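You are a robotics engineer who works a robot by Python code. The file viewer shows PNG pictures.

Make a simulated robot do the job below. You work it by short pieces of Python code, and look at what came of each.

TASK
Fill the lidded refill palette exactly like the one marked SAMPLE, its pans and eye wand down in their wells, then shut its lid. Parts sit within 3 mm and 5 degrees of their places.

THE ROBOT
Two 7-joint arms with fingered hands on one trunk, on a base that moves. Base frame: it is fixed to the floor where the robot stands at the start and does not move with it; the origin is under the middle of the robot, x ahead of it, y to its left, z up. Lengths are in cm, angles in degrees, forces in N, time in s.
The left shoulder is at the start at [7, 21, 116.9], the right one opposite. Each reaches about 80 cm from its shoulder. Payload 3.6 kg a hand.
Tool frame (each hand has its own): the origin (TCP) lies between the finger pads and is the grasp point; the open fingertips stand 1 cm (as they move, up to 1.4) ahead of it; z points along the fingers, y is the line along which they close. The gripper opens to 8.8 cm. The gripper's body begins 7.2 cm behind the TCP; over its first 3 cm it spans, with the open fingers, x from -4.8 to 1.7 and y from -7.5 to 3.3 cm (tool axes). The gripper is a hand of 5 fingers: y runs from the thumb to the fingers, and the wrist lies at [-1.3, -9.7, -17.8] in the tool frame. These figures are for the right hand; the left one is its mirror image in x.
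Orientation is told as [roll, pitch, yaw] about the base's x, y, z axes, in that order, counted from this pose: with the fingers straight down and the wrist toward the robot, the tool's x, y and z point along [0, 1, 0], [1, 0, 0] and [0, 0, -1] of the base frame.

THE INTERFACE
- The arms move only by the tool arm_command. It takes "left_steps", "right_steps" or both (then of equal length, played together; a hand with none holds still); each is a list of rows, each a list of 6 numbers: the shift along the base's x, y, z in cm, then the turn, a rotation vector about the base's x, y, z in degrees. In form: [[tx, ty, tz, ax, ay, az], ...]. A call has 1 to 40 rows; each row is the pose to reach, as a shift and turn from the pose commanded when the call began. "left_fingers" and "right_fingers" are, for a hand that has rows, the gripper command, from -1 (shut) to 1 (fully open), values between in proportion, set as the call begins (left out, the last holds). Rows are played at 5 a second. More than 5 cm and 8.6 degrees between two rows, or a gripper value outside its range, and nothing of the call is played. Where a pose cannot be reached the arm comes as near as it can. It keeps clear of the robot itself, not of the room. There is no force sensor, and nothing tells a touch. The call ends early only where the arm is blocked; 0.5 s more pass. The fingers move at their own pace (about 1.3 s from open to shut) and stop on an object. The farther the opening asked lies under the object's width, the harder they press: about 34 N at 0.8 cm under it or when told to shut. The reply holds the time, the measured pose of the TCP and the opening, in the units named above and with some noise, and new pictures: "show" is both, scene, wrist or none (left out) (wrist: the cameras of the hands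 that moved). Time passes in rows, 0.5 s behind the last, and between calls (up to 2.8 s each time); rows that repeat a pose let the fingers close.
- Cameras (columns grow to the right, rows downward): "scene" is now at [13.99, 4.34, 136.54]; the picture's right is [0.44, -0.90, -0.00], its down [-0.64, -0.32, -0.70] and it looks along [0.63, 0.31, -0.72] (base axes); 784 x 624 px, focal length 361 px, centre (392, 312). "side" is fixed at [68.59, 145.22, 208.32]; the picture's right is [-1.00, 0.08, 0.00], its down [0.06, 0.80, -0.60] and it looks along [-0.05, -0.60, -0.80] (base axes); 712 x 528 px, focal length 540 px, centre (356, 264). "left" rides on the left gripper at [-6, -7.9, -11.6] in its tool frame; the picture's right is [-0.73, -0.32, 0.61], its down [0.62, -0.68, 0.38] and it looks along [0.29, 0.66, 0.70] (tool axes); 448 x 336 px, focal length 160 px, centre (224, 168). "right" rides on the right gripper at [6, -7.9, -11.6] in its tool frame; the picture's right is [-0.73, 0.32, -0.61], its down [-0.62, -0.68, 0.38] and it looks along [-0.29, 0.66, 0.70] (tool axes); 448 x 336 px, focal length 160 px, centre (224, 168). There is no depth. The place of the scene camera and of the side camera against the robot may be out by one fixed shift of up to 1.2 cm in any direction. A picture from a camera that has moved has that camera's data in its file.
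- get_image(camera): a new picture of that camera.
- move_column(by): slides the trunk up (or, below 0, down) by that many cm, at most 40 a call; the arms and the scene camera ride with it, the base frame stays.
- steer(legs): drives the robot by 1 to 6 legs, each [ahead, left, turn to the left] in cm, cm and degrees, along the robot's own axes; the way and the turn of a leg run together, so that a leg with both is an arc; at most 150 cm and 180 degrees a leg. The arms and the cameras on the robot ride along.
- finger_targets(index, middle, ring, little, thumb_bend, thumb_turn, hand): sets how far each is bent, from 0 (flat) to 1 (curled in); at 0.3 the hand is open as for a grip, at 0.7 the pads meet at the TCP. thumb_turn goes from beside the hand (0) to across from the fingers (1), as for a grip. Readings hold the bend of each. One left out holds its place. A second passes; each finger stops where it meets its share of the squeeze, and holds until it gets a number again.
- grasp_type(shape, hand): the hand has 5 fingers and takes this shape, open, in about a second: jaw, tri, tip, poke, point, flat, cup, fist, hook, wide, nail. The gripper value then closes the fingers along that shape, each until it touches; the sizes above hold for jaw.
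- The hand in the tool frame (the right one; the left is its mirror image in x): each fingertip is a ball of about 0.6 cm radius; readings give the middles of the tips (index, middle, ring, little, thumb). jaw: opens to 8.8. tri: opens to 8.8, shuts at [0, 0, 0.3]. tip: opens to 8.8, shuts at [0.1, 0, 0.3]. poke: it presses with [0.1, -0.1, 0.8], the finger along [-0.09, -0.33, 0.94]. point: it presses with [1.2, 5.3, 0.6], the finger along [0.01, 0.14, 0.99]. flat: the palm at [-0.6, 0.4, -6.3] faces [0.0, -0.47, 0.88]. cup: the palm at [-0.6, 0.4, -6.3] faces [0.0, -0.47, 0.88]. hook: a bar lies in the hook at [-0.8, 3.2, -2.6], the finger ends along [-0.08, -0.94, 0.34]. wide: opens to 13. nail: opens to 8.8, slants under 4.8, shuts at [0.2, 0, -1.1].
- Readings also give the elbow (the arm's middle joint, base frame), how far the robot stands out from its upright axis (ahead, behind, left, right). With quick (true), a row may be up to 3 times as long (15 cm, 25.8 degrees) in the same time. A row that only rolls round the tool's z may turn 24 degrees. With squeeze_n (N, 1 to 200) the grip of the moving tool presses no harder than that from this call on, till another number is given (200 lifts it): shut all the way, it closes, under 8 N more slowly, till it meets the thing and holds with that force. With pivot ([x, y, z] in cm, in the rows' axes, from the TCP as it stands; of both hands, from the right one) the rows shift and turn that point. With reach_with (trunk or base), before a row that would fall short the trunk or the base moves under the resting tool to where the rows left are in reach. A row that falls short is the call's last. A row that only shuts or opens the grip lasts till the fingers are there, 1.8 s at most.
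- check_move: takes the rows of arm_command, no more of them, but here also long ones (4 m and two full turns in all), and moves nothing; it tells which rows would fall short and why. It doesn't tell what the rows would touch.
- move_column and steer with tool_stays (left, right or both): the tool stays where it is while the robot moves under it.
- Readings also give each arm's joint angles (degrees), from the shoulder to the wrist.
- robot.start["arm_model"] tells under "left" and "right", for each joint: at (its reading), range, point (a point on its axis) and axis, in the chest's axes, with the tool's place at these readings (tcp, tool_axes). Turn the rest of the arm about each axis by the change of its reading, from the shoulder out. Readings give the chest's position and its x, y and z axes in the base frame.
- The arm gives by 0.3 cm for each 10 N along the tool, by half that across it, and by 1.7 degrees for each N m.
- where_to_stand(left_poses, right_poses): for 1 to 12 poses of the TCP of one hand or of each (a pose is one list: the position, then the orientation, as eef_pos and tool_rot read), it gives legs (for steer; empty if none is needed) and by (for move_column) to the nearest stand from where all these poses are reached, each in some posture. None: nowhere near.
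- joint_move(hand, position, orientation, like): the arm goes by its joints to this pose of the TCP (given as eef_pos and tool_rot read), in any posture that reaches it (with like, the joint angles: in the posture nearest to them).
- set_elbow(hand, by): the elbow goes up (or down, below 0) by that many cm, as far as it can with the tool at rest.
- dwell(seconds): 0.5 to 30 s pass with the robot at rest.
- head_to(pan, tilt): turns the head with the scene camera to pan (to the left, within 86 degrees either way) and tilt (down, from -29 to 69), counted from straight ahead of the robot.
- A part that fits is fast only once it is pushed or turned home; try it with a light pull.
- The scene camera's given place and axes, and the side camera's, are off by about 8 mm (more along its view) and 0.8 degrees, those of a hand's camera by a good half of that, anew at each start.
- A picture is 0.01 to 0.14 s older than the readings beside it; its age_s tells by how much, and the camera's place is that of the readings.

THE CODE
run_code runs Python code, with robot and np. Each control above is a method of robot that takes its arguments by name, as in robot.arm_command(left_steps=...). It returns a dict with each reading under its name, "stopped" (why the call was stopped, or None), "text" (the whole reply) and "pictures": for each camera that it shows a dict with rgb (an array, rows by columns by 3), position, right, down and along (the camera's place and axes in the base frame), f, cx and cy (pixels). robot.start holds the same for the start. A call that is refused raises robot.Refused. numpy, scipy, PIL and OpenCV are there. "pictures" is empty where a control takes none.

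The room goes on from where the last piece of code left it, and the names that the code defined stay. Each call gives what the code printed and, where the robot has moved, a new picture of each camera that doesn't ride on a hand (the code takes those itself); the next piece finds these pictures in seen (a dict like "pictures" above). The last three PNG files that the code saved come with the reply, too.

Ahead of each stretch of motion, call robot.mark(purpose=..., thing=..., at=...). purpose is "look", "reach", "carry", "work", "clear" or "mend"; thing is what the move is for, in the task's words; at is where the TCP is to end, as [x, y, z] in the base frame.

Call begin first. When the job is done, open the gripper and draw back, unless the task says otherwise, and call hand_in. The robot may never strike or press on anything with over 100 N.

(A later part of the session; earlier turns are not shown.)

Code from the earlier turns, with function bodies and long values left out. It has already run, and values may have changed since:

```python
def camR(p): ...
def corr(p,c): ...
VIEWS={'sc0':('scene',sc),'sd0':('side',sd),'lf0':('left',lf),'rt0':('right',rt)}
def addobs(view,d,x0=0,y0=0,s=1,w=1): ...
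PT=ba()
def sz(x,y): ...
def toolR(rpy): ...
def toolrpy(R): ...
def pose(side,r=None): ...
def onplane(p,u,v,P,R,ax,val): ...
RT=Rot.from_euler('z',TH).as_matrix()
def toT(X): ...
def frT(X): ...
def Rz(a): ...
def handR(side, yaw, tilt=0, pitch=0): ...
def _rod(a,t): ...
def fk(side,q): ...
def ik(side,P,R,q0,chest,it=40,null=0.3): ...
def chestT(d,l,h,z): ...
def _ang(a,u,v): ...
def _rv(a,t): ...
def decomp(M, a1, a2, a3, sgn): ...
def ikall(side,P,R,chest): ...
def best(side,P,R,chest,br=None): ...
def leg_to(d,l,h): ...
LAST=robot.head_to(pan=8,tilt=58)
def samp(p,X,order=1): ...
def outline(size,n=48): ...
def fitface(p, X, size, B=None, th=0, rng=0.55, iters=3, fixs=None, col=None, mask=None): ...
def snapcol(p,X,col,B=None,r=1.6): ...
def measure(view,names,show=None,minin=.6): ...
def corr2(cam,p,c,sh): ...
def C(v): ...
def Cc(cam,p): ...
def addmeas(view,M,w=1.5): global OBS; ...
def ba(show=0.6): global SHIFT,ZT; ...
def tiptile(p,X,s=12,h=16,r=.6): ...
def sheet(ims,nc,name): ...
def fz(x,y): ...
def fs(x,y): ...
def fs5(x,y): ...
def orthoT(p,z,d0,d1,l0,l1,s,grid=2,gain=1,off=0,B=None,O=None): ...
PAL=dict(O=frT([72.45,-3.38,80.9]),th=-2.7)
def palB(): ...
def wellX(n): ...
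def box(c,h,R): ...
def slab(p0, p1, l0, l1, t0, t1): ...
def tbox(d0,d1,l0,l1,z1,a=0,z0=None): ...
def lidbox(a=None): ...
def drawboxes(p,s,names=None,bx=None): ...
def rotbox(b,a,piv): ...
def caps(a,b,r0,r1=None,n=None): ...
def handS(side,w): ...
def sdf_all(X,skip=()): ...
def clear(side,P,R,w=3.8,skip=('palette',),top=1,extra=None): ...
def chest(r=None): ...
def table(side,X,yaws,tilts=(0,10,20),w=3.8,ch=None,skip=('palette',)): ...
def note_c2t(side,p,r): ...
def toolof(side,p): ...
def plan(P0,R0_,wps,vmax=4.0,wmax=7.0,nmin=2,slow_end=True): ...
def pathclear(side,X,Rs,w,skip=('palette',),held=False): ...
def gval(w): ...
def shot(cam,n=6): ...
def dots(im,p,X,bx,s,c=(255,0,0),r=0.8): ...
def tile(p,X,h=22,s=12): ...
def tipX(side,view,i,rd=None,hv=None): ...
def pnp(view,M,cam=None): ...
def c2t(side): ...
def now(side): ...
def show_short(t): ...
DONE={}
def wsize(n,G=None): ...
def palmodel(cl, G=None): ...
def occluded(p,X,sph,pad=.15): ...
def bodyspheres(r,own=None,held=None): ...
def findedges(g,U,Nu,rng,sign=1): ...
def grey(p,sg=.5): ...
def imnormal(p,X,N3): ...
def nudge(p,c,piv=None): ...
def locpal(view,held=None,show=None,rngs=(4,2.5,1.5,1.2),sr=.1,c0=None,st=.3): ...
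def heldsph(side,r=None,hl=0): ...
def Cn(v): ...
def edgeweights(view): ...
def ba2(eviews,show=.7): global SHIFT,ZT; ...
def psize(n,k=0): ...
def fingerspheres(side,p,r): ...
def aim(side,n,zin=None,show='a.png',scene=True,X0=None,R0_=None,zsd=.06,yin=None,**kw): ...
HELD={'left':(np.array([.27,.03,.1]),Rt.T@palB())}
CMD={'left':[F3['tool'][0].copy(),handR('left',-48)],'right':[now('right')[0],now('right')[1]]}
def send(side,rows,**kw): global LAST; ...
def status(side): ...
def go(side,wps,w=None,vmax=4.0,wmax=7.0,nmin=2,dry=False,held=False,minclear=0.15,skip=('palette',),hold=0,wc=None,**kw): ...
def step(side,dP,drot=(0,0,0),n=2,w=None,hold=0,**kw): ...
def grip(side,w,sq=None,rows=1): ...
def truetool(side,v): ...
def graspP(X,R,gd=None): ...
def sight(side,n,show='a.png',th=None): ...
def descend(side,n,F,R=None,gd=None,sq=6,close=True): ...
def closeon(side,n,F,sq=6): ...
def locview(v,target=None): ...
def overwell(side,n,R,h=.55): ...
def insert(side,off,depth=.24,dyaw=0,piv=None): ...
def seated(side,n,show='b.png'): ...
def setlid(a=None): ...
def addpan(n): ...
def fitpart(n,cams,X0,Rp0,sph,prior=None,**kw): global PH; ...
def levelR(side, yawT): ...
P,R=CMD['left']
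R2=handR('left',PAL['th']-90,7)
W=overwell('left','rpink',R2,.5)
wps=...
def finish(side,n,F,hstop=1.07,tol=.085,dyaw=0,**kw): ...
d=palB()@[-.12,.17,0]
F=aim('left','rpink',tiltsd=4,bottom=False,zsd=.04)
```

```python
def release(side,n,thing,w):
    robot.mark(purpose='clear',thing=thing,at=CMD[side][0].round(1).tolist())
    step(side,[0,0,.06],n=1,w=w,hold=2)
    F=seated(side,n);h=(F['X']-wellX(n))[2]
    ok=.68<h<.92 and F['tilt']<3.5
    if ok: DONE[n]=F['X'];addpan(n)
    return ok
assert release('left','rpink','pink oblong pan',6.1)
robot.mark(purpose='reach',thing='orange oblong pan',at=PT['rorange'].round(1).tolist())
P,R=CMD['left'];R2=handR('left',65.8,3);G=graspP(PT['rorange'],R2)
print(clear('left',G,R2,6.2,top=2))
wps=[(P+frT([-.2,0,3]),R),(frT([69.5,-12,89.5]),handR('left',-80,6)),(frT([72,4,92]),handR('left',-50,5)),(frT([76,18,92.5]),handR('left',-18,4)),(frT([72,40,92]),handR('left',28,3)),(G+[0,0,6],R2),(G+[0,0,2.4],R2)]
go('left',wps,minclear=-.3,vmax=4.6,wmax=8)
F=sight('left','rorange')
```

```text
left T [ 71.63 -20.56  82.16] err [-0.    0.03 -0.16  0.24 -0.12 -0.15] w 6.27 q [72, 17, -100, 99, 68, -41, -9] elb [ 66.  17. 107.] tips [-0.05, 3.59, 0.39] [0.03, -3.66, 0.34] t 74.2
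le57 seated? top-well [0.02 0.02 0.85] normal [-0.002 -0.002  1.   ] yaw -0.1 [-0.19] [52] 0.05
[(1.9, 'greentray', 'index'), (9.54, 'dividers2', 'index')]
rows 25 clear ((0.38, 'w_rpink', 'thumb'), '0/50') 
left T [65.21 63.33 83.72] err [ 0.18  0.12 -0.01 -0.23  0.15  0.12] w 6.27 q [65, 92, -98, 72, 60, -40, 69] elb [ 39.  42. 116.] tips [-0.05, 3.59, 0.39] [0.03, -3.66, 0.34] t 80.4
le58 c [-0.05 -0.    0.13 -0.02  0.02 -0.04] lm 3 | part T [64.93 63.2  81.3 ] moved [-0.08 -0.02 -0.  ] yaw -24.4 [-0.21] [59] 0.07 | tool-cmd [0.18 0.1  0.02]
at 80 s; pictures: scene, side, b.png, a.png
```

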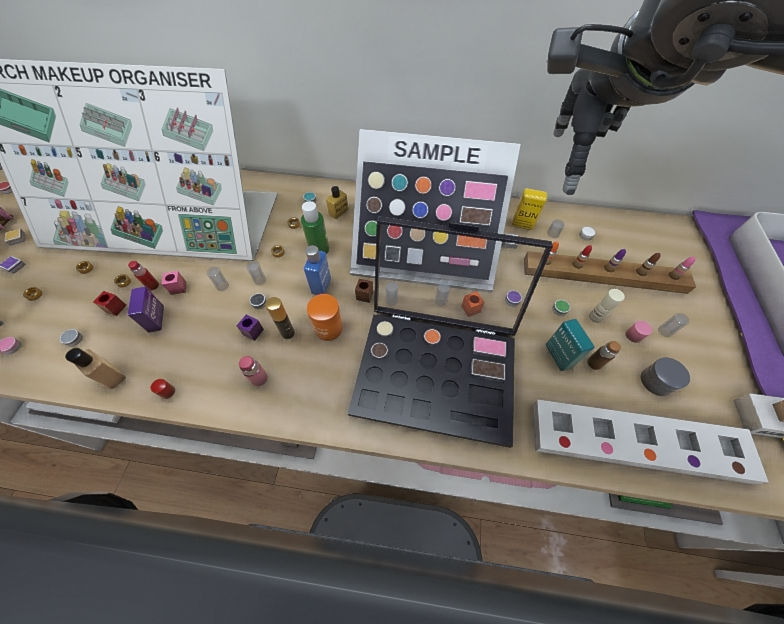

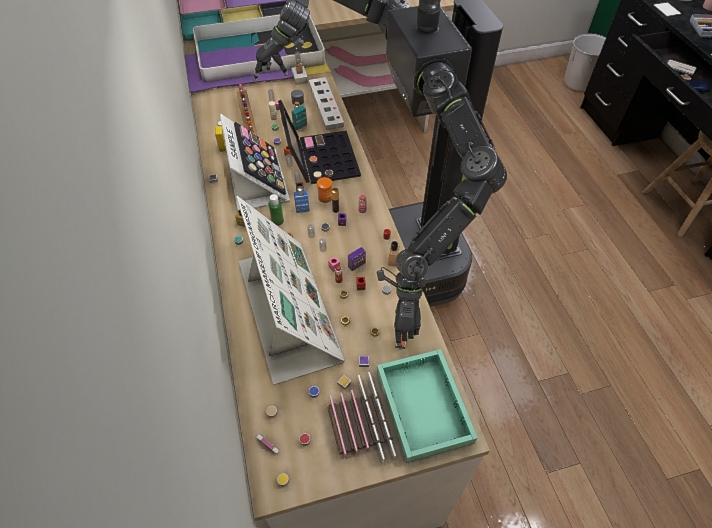

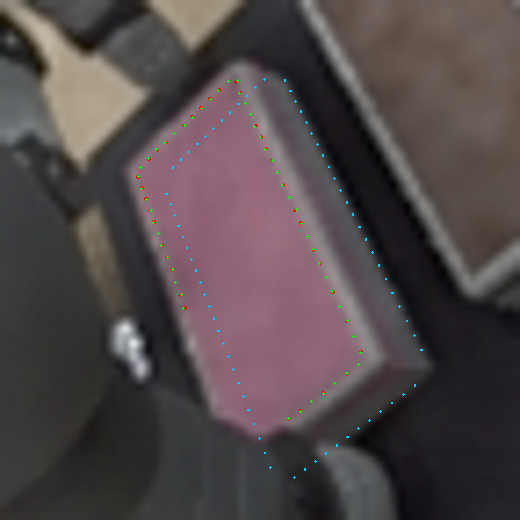

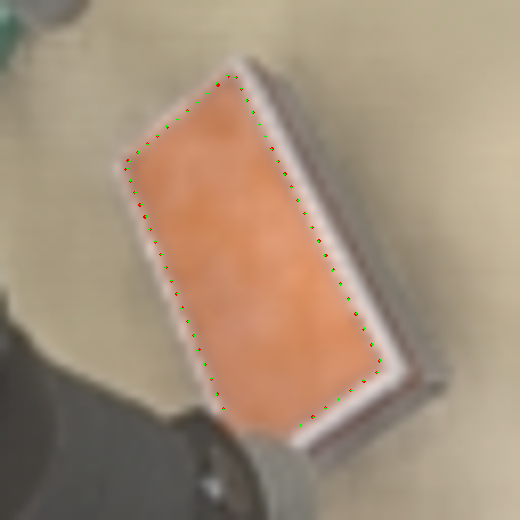

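```python
def carry(side,wps,W,R2,wc=None,vmax=4.4,wmax=7.6,minclear=.15,dry=False,skip=('palette',)):
    P0_,R0_=CMD[side];rows,X,Rs=plan(P0_,R0_,wps+[(W+[0,0,1.0],R2)],vmax,wmax)
    rows=np.vstack([rows]+[rows[-1]-[0,0,a,0,0,0] for a in(.45,.75,.92,1.0)])
    pc=pathclear(side,np.vstack([X,W]),np.concatenate([Rs,R2[None]]),wc or 2.6,skip,True)
    ck=robot.check_move(**{side+'_steps':rows.round(3).tolist()});ok=ck['text'].startswith('every row is in reach')
    print('rows',len(rows),'clear',pc,'' if ok else ck['text'][:600])
    if dry: return
    assert ok and pc[0][0]>=minclear
    send(side,rows);status(side)
descend('left','rorange',F,R=handR('left',F['yaw']+90,3),gd=.17)
assert 4.1<LAST['left_width']<5.1
robot.mark(purpose='carry',thing='orange oblong pan',at=(wellX('rorange')+[0,0,.9]).round(1).tolist())
P,R=CMD['left'];R2=handR('left',PAL['th']-90,3);W=overwell('left','rorange',R2,.45)
wps=[(P+[0,0,4],R),(frT([70,48,91]),handR('left',42,3)),(frT([76,18,92.5]),handR('left',-18,3)),(frT([72,4,92]),handR('left',-50,3)),(frT([66,-13,89]),handR('left',-84,3)),(W+[0,0,3.5],R2)]
carry('left',wps,W,R2,5)
F=aim('left','rorange',tiltsd=4);HELD['left']=F['hand']
```

```text
rows 4 clear ((1.86, 'greentray', 'index'), '0/50') 
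left T [65.04 63.02 81.21] err [ 0.22 -0.1  -0.23 -0.25  0.09  0.26] w 6.27 q [63, 91, -100, 71, 58, -37, 74] elb [ 39.  42. 115.] tips [-0.05, 3.59, 0.39] [0.03, -3.66, 0.34] t 81.5
left T [65.06 63.   81.22] err [ 0.24 -0.12 -0.22 -0.26  0.09  0.27] w 4.48 q [63, 90, -100, 71, 58, -37, 74] elb [ 39.  42. 115.] tips [0.0, 2.77, 0.25] [0.0, -3.02, 0.18] t 83.1
le59 c [-0.14 -0.01  0.14 -0.04  0.06 -0.1 ] lm 3 in hand [ 0.11 -0.03 -0.04] tilt 0.2 [-0.18] [40] 0.06 tool-cmd [ 0.13 -0.15 -0.19]
rows 30 clear ((1.4, 'w_rbrown', 'held'), '50/51') 
left T [ 63.69 -20.12  82.51] err [ 0.03 -0.12 -0.15  0.19  0.06  0.35] w 4.48 q [69, 19, -101, 113, 57, -46, 7] elb [ 65.  18. 106.] tips [0.0, 2.77, 0.25] [-0.02, -2.99, 0.36] t 90.1
le60 c[-0.02 -0.12 -0.03  0.01  0.    0.04] n313 e0.13 | sc61 c[ 0.   -0.   -0.01] n468 e0.14
 bottom-well [-0.12 -0.1   0.27] normal [0.029 0.    1.   ] yaw 179.8 in hand [ 0.07 -0.09 -0.07] was [ 0.11 -0.03 -0.04] g [-0.19 -0.21] [47, 26, 37, 25] rms 0.07 tool rel well [-0.16 -0.19  1.4 ]
at 90 s; pictures: scene, side, b.png, a.png
```

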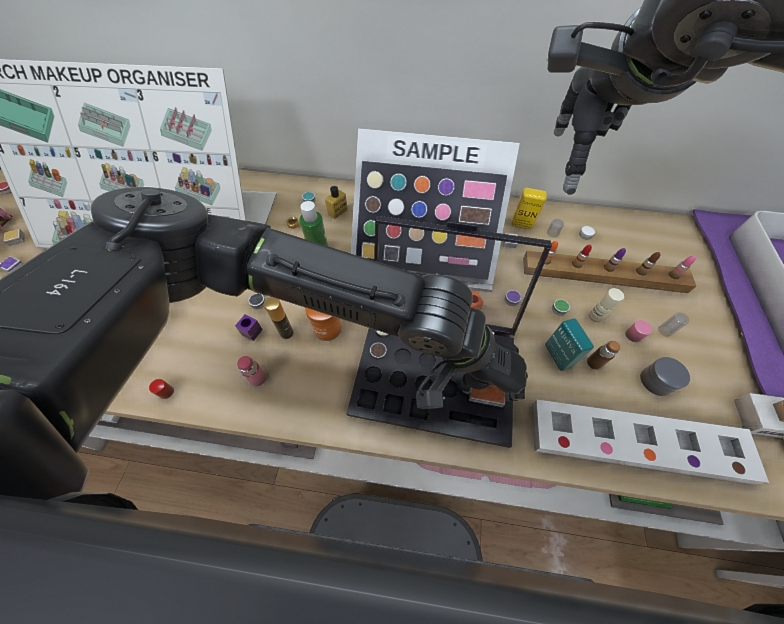

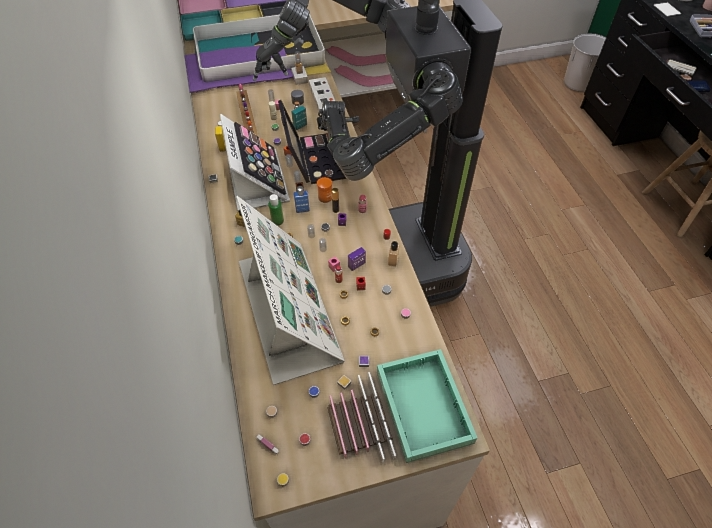

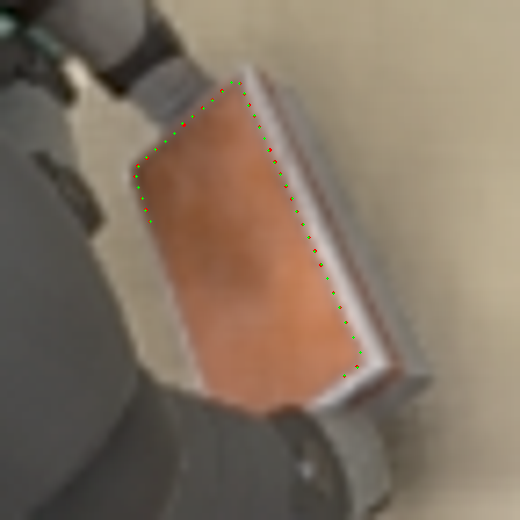

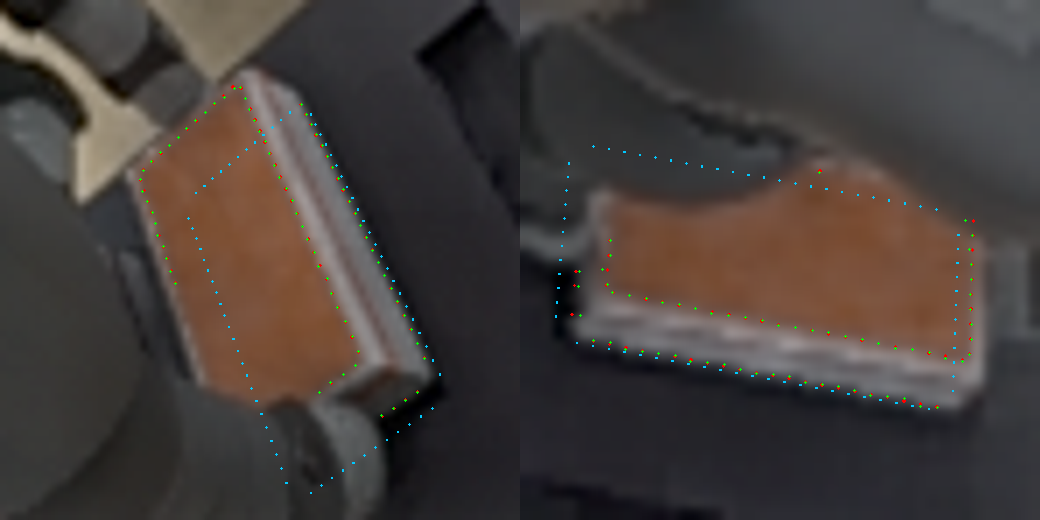

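```python
def finish(side,n,F,hstop=1.05,dyaw=0,gain=.85,**kw):
    off=F['off'];dz=min(((F['tool'][0]-wellX(n))[2]-hstop),off[2]+.33);d=palB()@[-off[0]*gain,-off[1]*gain,-dz]
    send(side,[[d[0],d[1],-dz*.1,0,0,dyaw],[d[0],d[1],-dz*.5,0,0,dyaw],[d[0],d[1],-dz,0,0,dyaw],[d[0],d[1],-dz,0,0,dyaw]]);status(side)
    G=aim(side,n,tiltsd=4,bottom=False,zsd=.04,**kw);HELD[side]=G['hand'];return G
F=finish('left','rorange',F)
```

```text
left T [ 63.83 -20.1   82.25] err [ 0.07 -0.17 -0.06  0.2   0.17  0.35] w 4.47 q [69, 19, -101, 112, 58, -46, 7] elb [ 65.  18. 106.] tips [0.0, 2.77, 0.25] [-0.02, -2.99, 0.36] t 91.1
le62 c[-0.07  0.04  0.08  0.01 -0.07  0.06] n315 e0.13 | sc63 c[-0.01  0.01 -0.01] n459 e0.14
 bottom-well [0.05 0.01 0.12] normal [ 0.021 -0.002  1.   ] yaw 179.9 in hand [ 0.07 -0.08 -0.08] was [ 0.07 -0.09 -0.07] g [-0.19 -0.21] [45, 37] rms 0.05 tool rel well [ 0.01 -0.07  1.24]
at 91 s; pictures: scene, side, a.png
```

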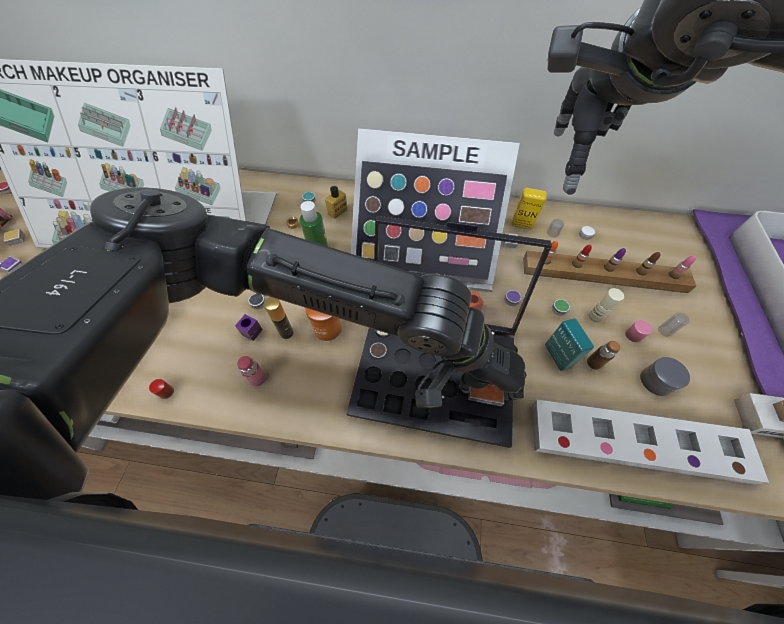

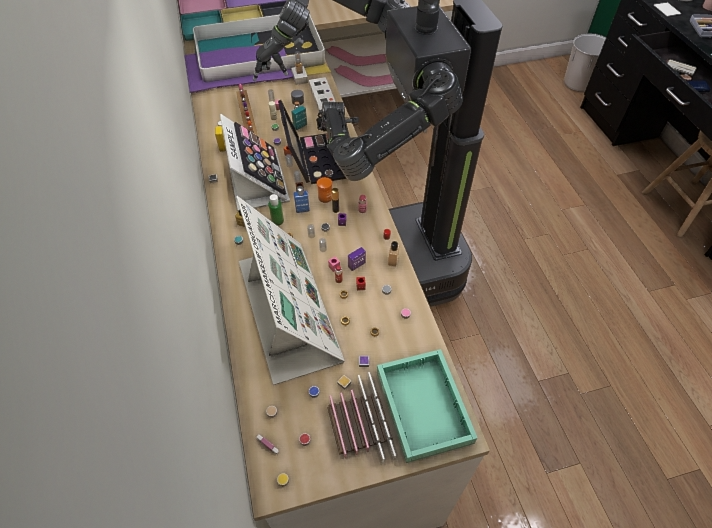

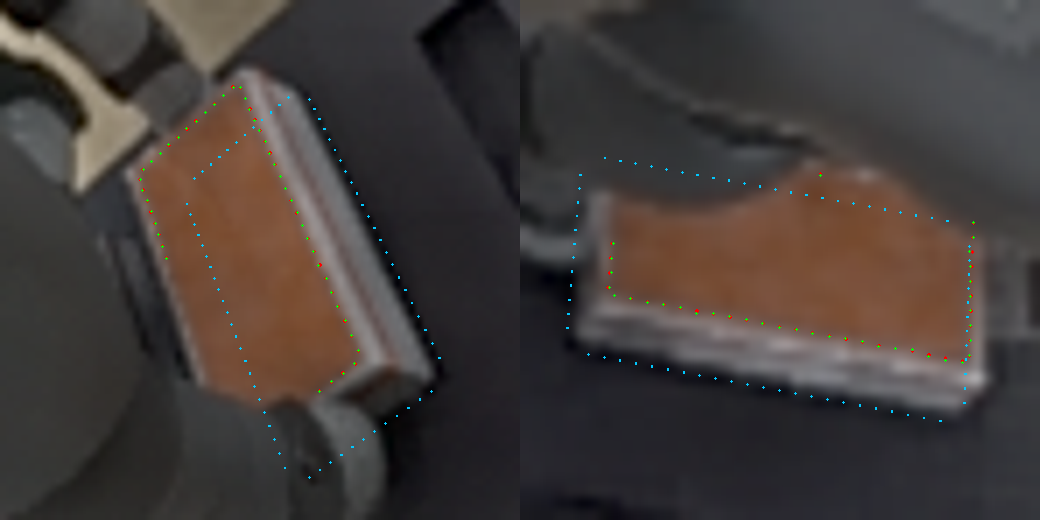

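```python
step('left',palB()@[-.04,-.01,-.22],n=2,hold=1)
F=aim('left','rorange',tiltsd=4,bottom=False,zsd=.04,show=None);HELD['left']=F['hand']
if np.abs(F['off'][:2]).max()<.07 and F['off'][2]<0: print(release('left','rorange','orange oblong pan',5.9))
```

```text
left T [ 63.71 -20.05  82.05] err [-0.01 -0.11 -0.04  0.18 -0.01  0.36] w 4.43 q [69, 19, -101, 112, 57, -45, 7] elb [ 65.  18. 106.] tips [0.0, 2.77, 0.25] [-0.07, -2.98, 0.17] t 92.0
le64 c[-0.05 -0.02  0.04 -0.01  0.03  0.01] n305 e0.13 | sc65 c[-0.01  0.   -0.  ] n442 e0.14
 bottom-well [-0.08 -0.01 -0.1 ] normal [ 0.083 -0.004  0.997] yaw -179.8 in hand [ 0.14 -0.05 -0.06] was [ 0.07 -0.08 -0.08] g [-0.19 -0.2 ] [44, 34] rms 0.06 tool rel well [-0.12 -0.06  1.03]
at 92 s; pictures: scene, side
```

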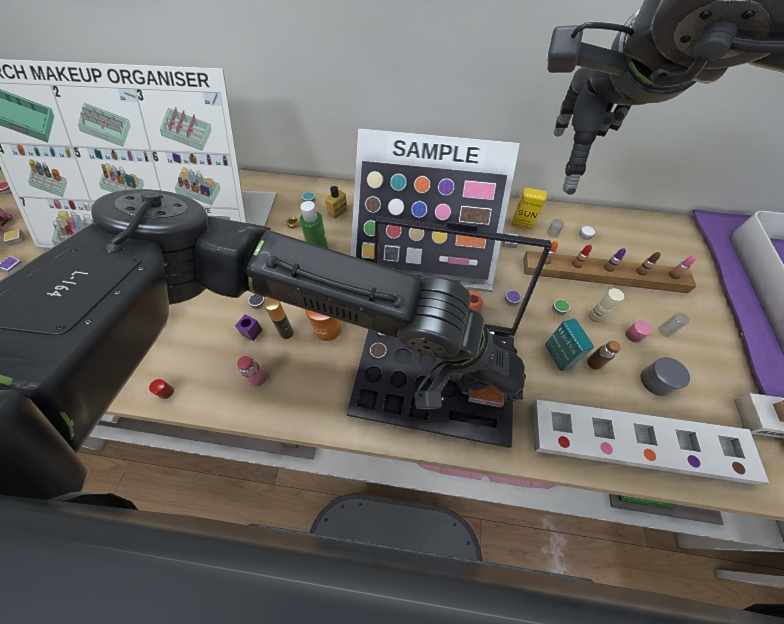

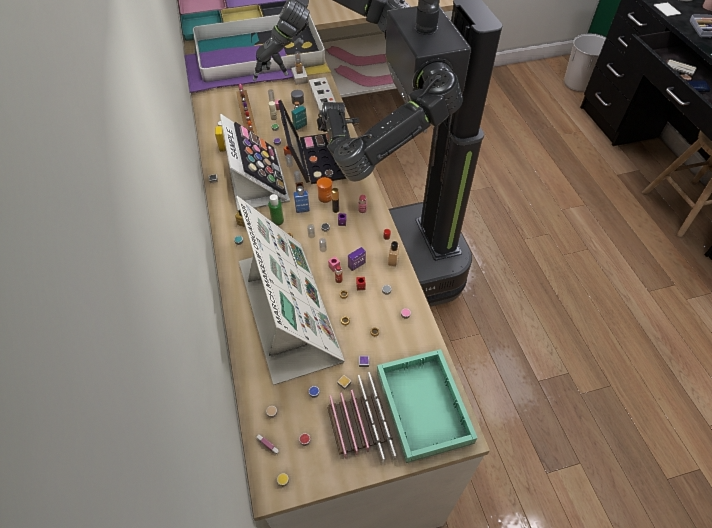

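```python
step('left',palB()@[.11,0,0],n=1,hold=1)
F=aim('left','rorange',tiltsd=5,bottom=False,zsd=.04);HELD['left']=F['hand']
```

```text
left T [ 63.93 -20.05  82.09] err [ 0.1  -0.1  -0.    0.13  0.1   0.44] w 4.47 q [69, 19, -101, 112, 58, -45, 7] elb [ 65.  18. 106.] tips [0.0, 2.77, 0.25] [-0.07, -2.98, 0.17] t 92.8
le66 c[-0.21 -0.03 -0.05  0.02 -0.   -0.02] n309 e0.12 | sc67 c[-0.01 -0.   -0.02] n448 e0.13
 bottom-well [-0.03  0.03 -0.12] normal [ 0.062 -0.004  0.998] yaw -179.4 in hand [ 0.05 -0.09 -0.07] was [ 0.14 -0.05 -0.06] g [-0.17 -0.18] [45, 37] rms 0.07 tool rel well [ 0.   -0.07  1.01]
at 93 s; pictures: scene, side, a.png
```

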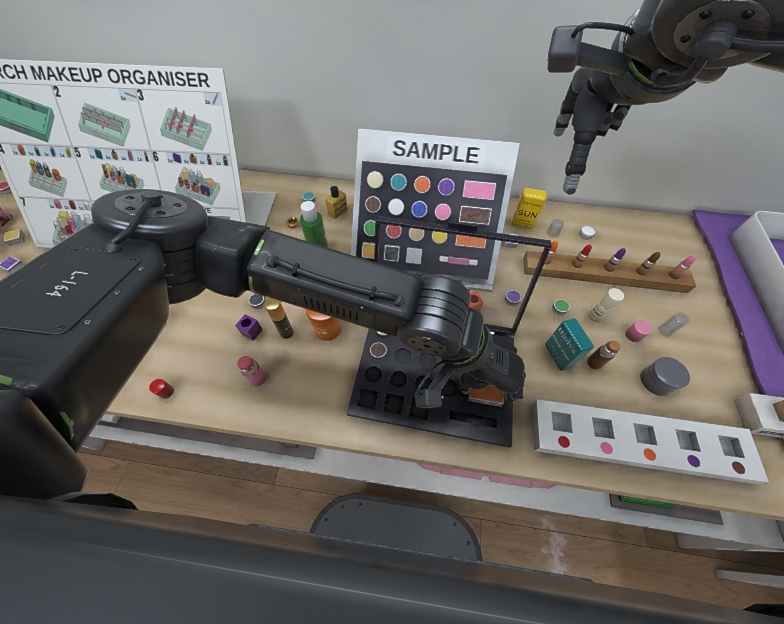

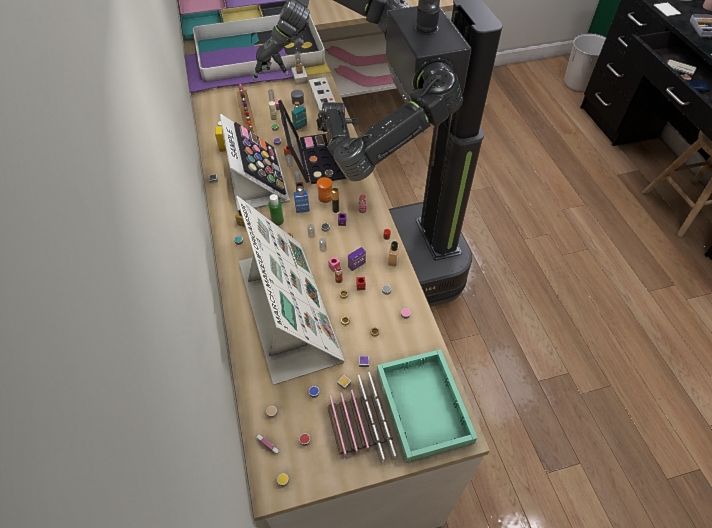

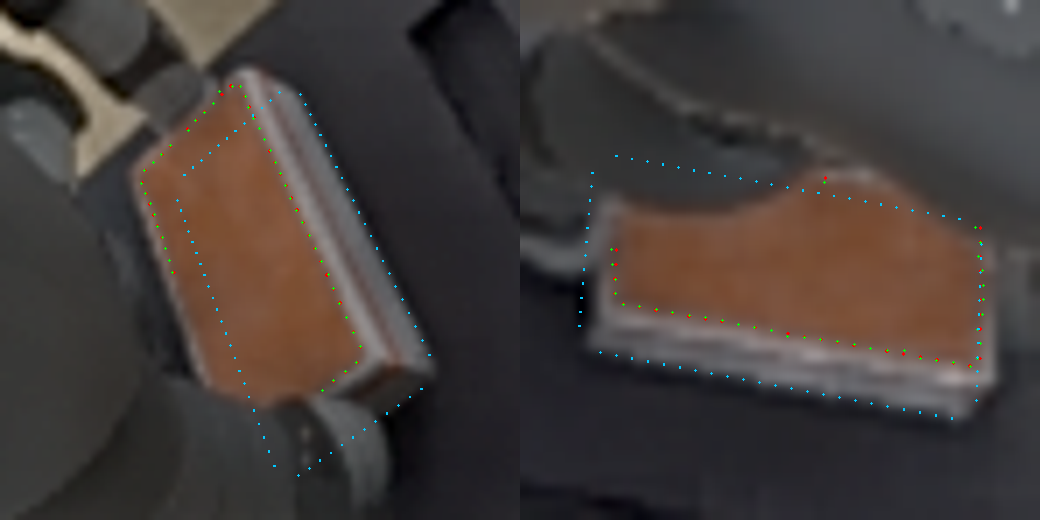

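```python
print(release('left','rorange','orange oblong pan',5.8))
Y=range(-75,-14,15)
table('left',wellX('pink')+[0,0,.7],Y,(0,),3.6)
table('left',PT['pink']-[0,0,.3],range(0,61,15),(0,))
```

```text
left T [ 63.94 -19.99  82.06] err [ 0.11 -0.05 -0.09  0.19  0.08  0.46] w 5.93 q [69, 19, -101, 112, 57, -45, 7] elb [ 65.  18. 105.] tips [0.0, 3.52, 0.37] [0.04, -3.59, 0.31] t 94.6
le68 seated? top-well [0.07 0.07 0.81] normal [ 0.024 -0.004  1.   ] yaw 0.3 [-0.19] [51] 0.06
True
  t 0 -75:0.0w_rbro/in[30] -60:0.2w_rbro/in[26] -45:0.7w_rbro/in[23] -30:1.2w_rpin/in[18] -15:1.7w_rpin/in[14]
  t 0 0:8.4greent/cu[31] 15:8.1greent/cu[40] 30:7.3founda/ca[44] 45:6.6founda/ca[44] 60:7.0founda/ca[45]
at 95 s; pictures: scene, side, b.png
```

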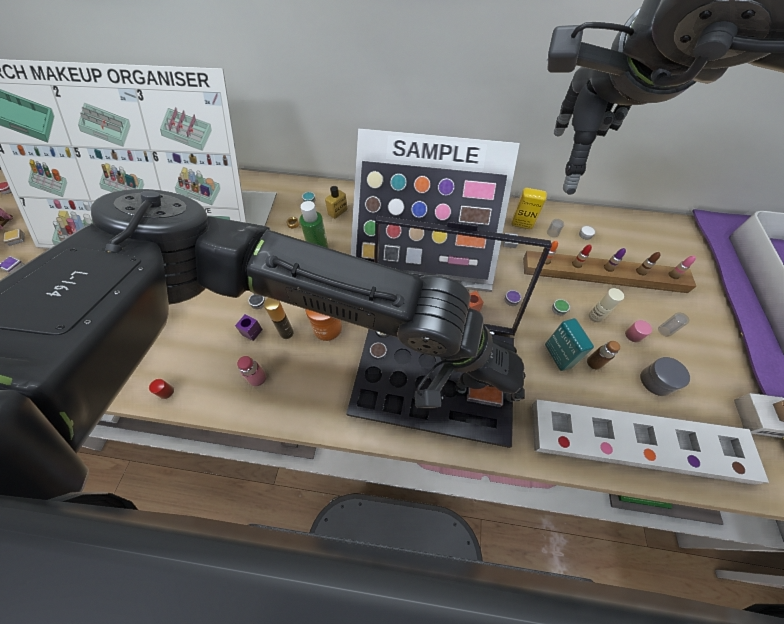

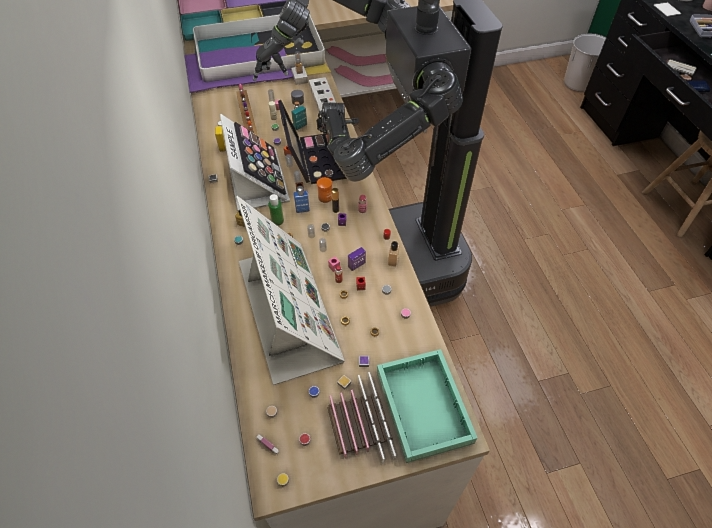

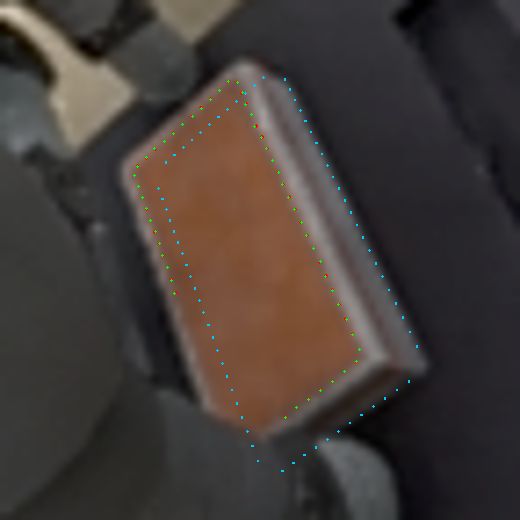

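```python
def descend(side,n,F,R=None,gd=None,sq=6,close=True,w=None,minclear=.15,skip=('palette',)):
    Pt,Rt=F['tool'];Pc,Rc=CMD[side];R=Rc if R is None else R
    G=graspP(F['X'],R,gd)-(Pt-Pc)*.7
    up=Pc[2]-G[2];go(side,[(G+[0,0,up*.55],R),(G,R)],vmax=1.5,w=w,minclear=minclear,skip=skip)
    if close: closeon(side,n,F,sq)
robot.mark(purpose='reach',thing='pink round pan',at=PT['pink'].round(1).tolist())
P,R=CMD['left'];R2=handR('left',12,0);G=graspP(PT['pink'],R2)
wps=[(P+[0,0,3],R),(frT([66,-12,89]),handR('left',-85,3)),(frT([72,4,92]),handR('left',-55,2)),(frT([75,18,92.5]),handR('left',-30,0)),(frT([68,42,92]),handR('left',0,0)),(G+[0,0,6],R2),(G+[0,0,2.4],R2)]
go('left',wps,minclear=-.3,vmax=4.6,wmax=8)
F=sight('left','pink')
assert np.linalg.norm(F['X']-PT['pink'])<.4 and F['rms']<.2
descend('left','pink',F,gd=.22,w=3.9)
```

```text
rows 22 clear ((0.42, 'w_rorange', 'index'), '0/50') 
left T [61.43 55.98 83.53] err [ 0.24  0.05 -0.19  0.08  0.28  0.01] w 5.89 q [85, 108, -117, 83, 117, -25, -32] elb [ 30.  41. 116.] tips [0.0, 3.52, 0.37] [0.04, -3.59, 0.31] t 100.3
le69 c [ 0.04 -0.06  0.02 -0.01 -0.01 -0.  ] lm 1 | part T [61.29 56.02 81.3 ] moved [0.09 0.09 0.  ] yaw -0.0 [-0.15] [60] 0.06 | tool-cmd [ 0.28 -0.01 -0.16]
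rows 3 clear ((8.09, 'greentray', 'curled'), '49/50') 
left T [61.38 55.96 81.52] err [ 0.29 -0.07  0.    0.02  0.38  0.02] w 3.69 q [88, 106, -123, 80, 122, -22, -36] elb [ 32.  41. 115.] tips [0.01, 2.35, 0.36] [0.02, -2.48, 0.16] t 101.4
left T [61.38 55.97 81.53] err [ 0.29 -0.05  0.01  0.02  0.38  0.05] w 2.22 q [88, 106, -123, 80, 122, -22, -36] elb [ 32.  41. 115.] tips [-0.01, 1.53, 0.28] [-0.02, -1.75, 0.27] t 103.0
le70 c [ 0.04  0.03 -0.03 -0.    0.01 -0.  ] lm 1 in hand [0.12 0.02 0.21] tilt 1.7 [-0.15] [28] 0.05 tool-cmd [ 0.27 -0.07 -0.01]
at 103 s; pictures: scene, side, a.png, b.png
```

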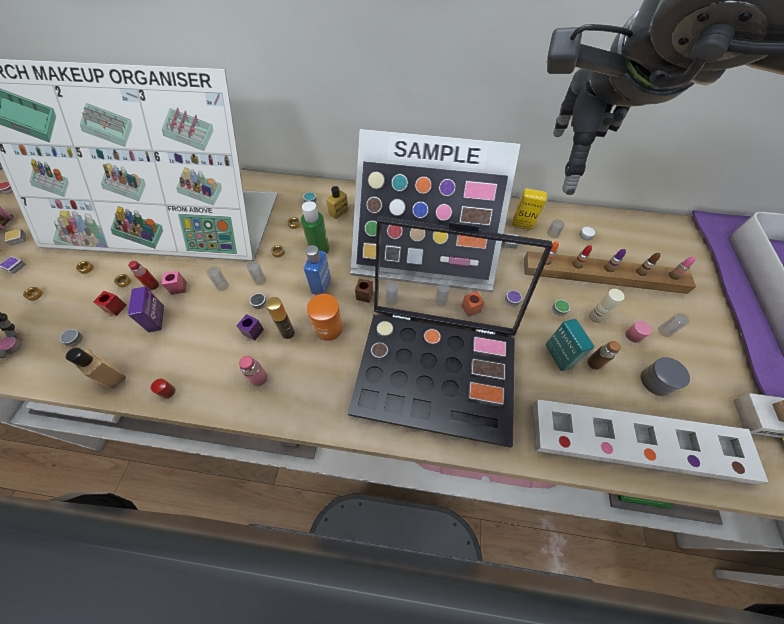

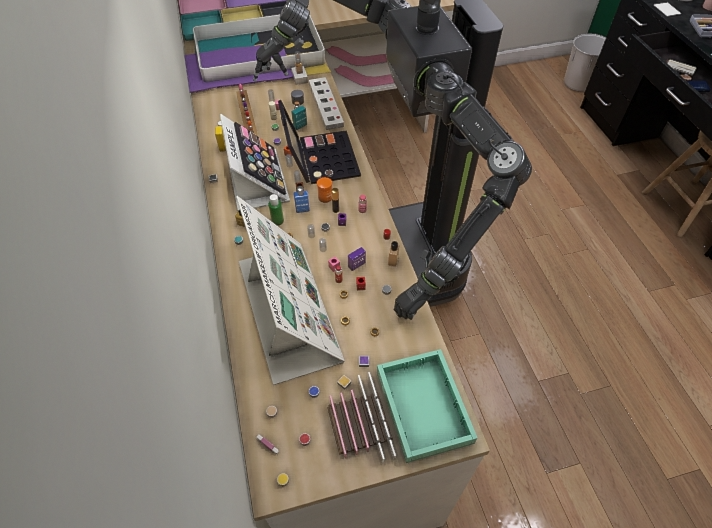

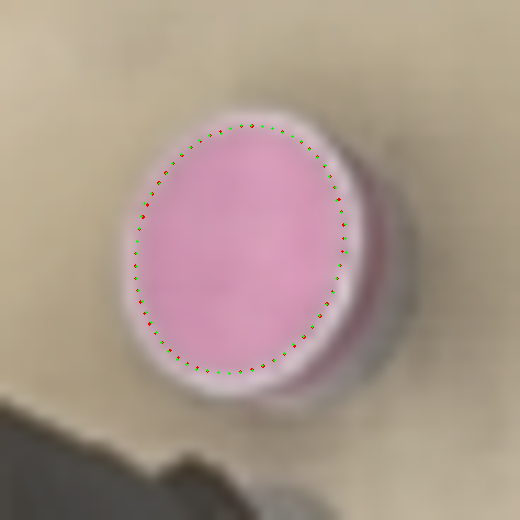

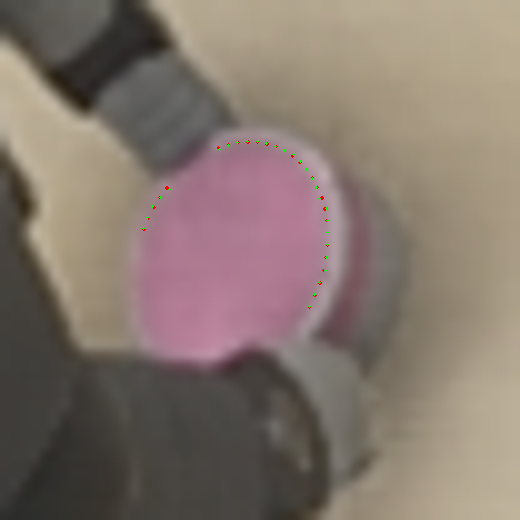

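```python
robot.mark(purpose='carry',thing='pink round pan',at=(wellX('pink')+[0,0,.9]).round(1).tolist())
P,R=CMD['left'];go('left',[(P+[0,0,2.4],R)],vmax=1.2,held=True)
def inhand(side,n,show='a.png',**kw):
    v=shot(side,6);p=C(v);Pt,Rt=toolof(side,VIEWS[v][1]);Xh,Rh=HELD[side]
    G=fitpart(n,[p],Pt+Rt@Xh,Rt@Rh,fingerspheres(side,p,LAST),prior=lambda X:[((Rt.T@(X-Pt))[1]-Xh[1])/.01],show=show,bottom=False,well=False,**kw)
    print('in hand',(Rt.T@(G['X']-Pt)).round(2),'was',Xh.round(2),'tilt',round(G['tilt'],1),G['g'],G['n']);return G
G=inhand('left','pink')
```

```text
rows 5 clear ((8.09, 'greentray', 'curled'), '0/50') 
left T [61.25 55.98 83.83] err [ 0.16 -0.04 -0.09  0.07  0.28  0.09] w 2.21 q [85, 108, -116, 83, 117, -25, -32] elb [ 30.  41. 116.] tips [-0.01, 1.53, 0.28] [-0.02, -1.75, 0.27] t 104.4
in hand [0.1  0.02 0.2 ] was [0.12 0.02 0.21] tilt 0.9 [-0.15] [30]
at 104 s; pictures: scene, side, a.png
```

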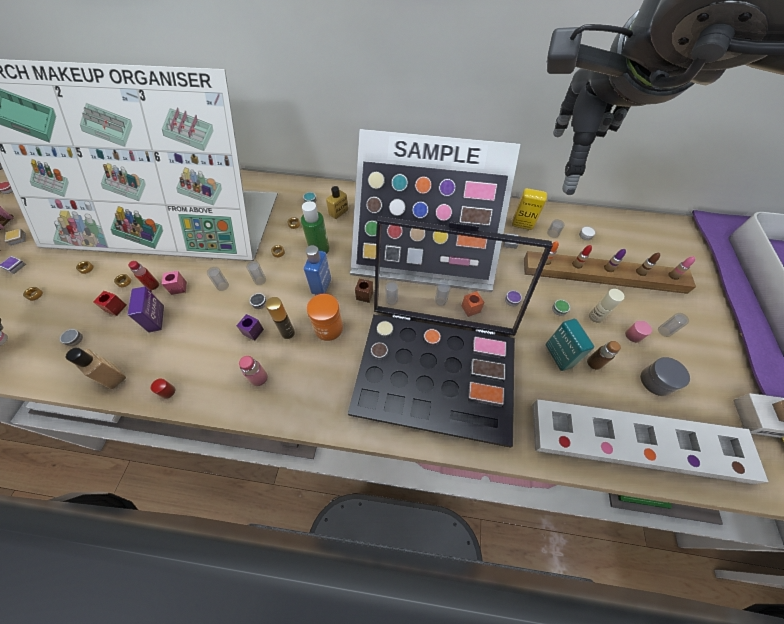

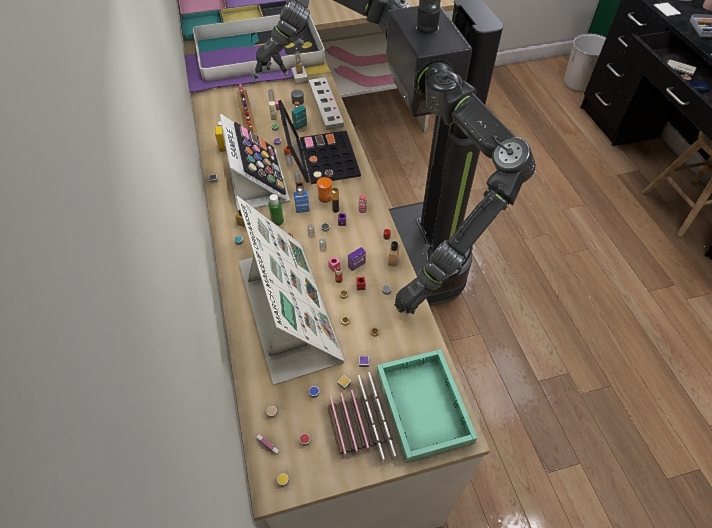

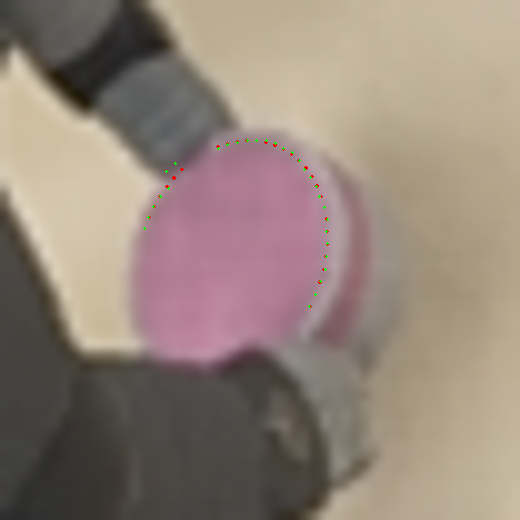

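```python
P,R=CMD['left'];R2=handR('left',-48,0);HELD['left']=(np.array([.1,0,.18]),R.T@RT);W=overwell('left','pink',R2,.5)
wps=[(P+frT([1,-2,5.5]),handR('left',9)),(frT([68,40,91.5]),handR('left',-5)),(frT([75,18,92.5]),handR('left',-30)),(frT([71.5,3,91.5]),handR('left',-48)),(W+frT([0,2,5.5]),R2),(W+[0,0,3],R2)]
carry('left',wps,W,R2)
F=aim('left','pink',tiltsd=4);HELD['left']=F['hand']
```

```text
rows 25 clear ((0.99, 'w_rbrown', 'index'), '50/51') 
left T [ 67.92 -14.94  82.77] err [ 0.07  0.   -0.16  0.07  0.1  -0.03] w 2.12 q [63, 26, -97, 121, 30, -64, 57] elb [ 63.  22. 104.] tips [-0.01, 1.53, 0.28] [-0.01, -1.74, 0.18] t 110.5
le72 c[-0.11 -0.08 -0.04  0.03 -0.02  0.12] n415 e0.12 | sc73 c[ 0.    0.   -0.03] n378 e0.15
 bottom-well [-0.07 -0.08  0.33] normal [ 0.015 -0.003  1.   ] yaw -57.0 in hand [ 0.09 -0.01  0.16] was [0.1  0.   0.18] g [-0.15 -0.15] [32, 17, 26, 15] rms 0.06 tool rel well [-0.11 -0.16  1.7 ]
at 111 s; pictures: scene, side, a.png
```

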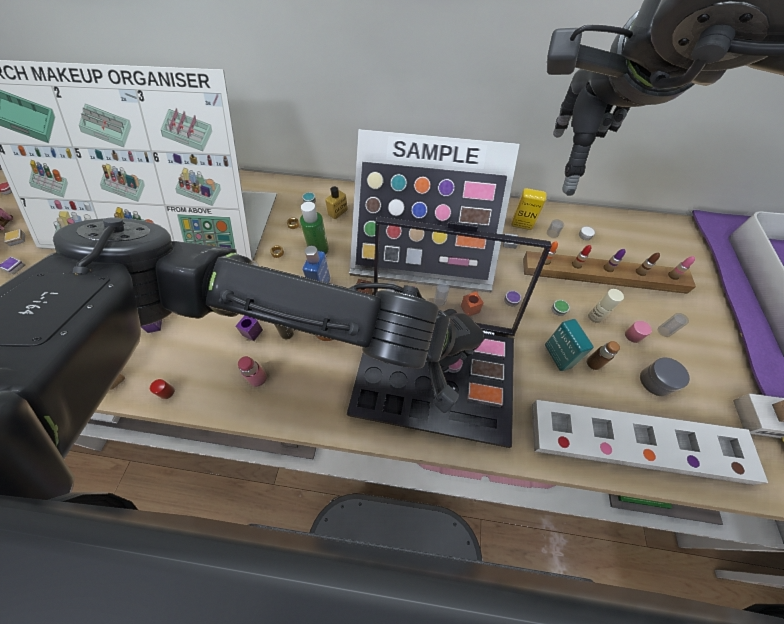

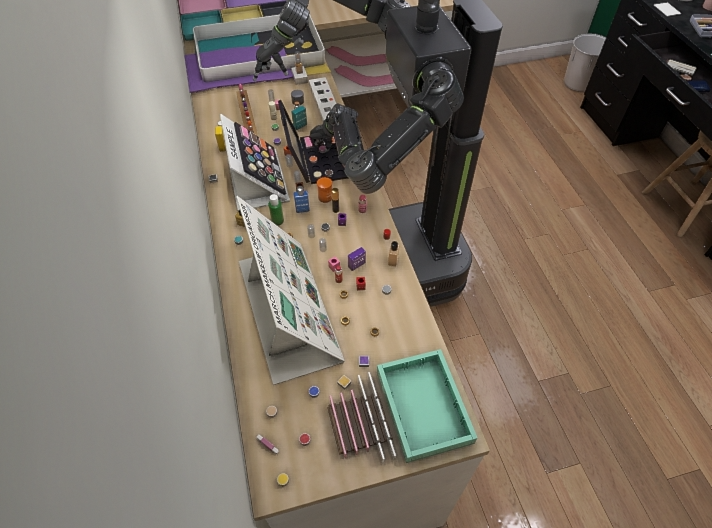

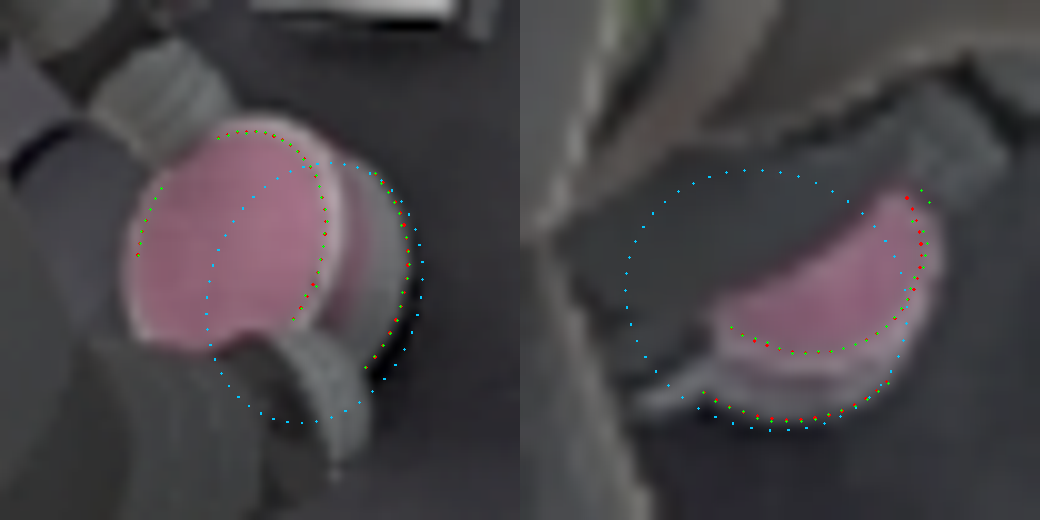

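```python
F=finish('left','pink',F,hstop=1.1)
if np.hypot(*F['off'][:2])<.11 and F['off'][2]<-.1 and F['tilt']<4: print(release('left','pink','pink round pan',3.6))
```

```text
left T [ 67.97 -14.96  82.19] err [ 0.05 -0.09 -0.14  0.17  0.06  0.06] w 2.12 q [63, 26, -97, 120, 29, -64, 56] elb [ 63.  22. 104.] tips [-0.01, 1.53, 0.28] [-0.01, -1.74, 0.18] t 111.5
le74 c[-0.01 -0.08 -0.01 -0.01 -0.    0.04] n404 e0.13 | sc75 c[-0.    0.   -0.03] n375 e0.16
 bottom-well [ 0.   -0.07 -0.25] normal [0.016 0.006 1.   ] yaw -57.0 in hand [ 0.09 -0.01  0.17] was [ 0.09 -0.01  0.16] g [-0.15 -0.17] [33, 25] rms 0.06 tool rel well [-0.04 -0.14  1.12]
left T [ 67.97 -14.96  82.19] err [ 0.06 -0.08 -0.21  0.16  0.05  0.07] w 3.45 q [63, 26, -97, 120, 29, -64, 56] elb [ 63.  22. 104.] tips [0.0, 2.32, 0.35] [0.0, -2.42, 0.29] t 113.3
le76 seated? top-well [-0.01 -0.03  0.85] normal [ 0.019 -0.005  1.   ] yaw 0.0 [-0.14] [42] 0.08
True
at 113 s; pictures: scene, side, a.png, b.png
```

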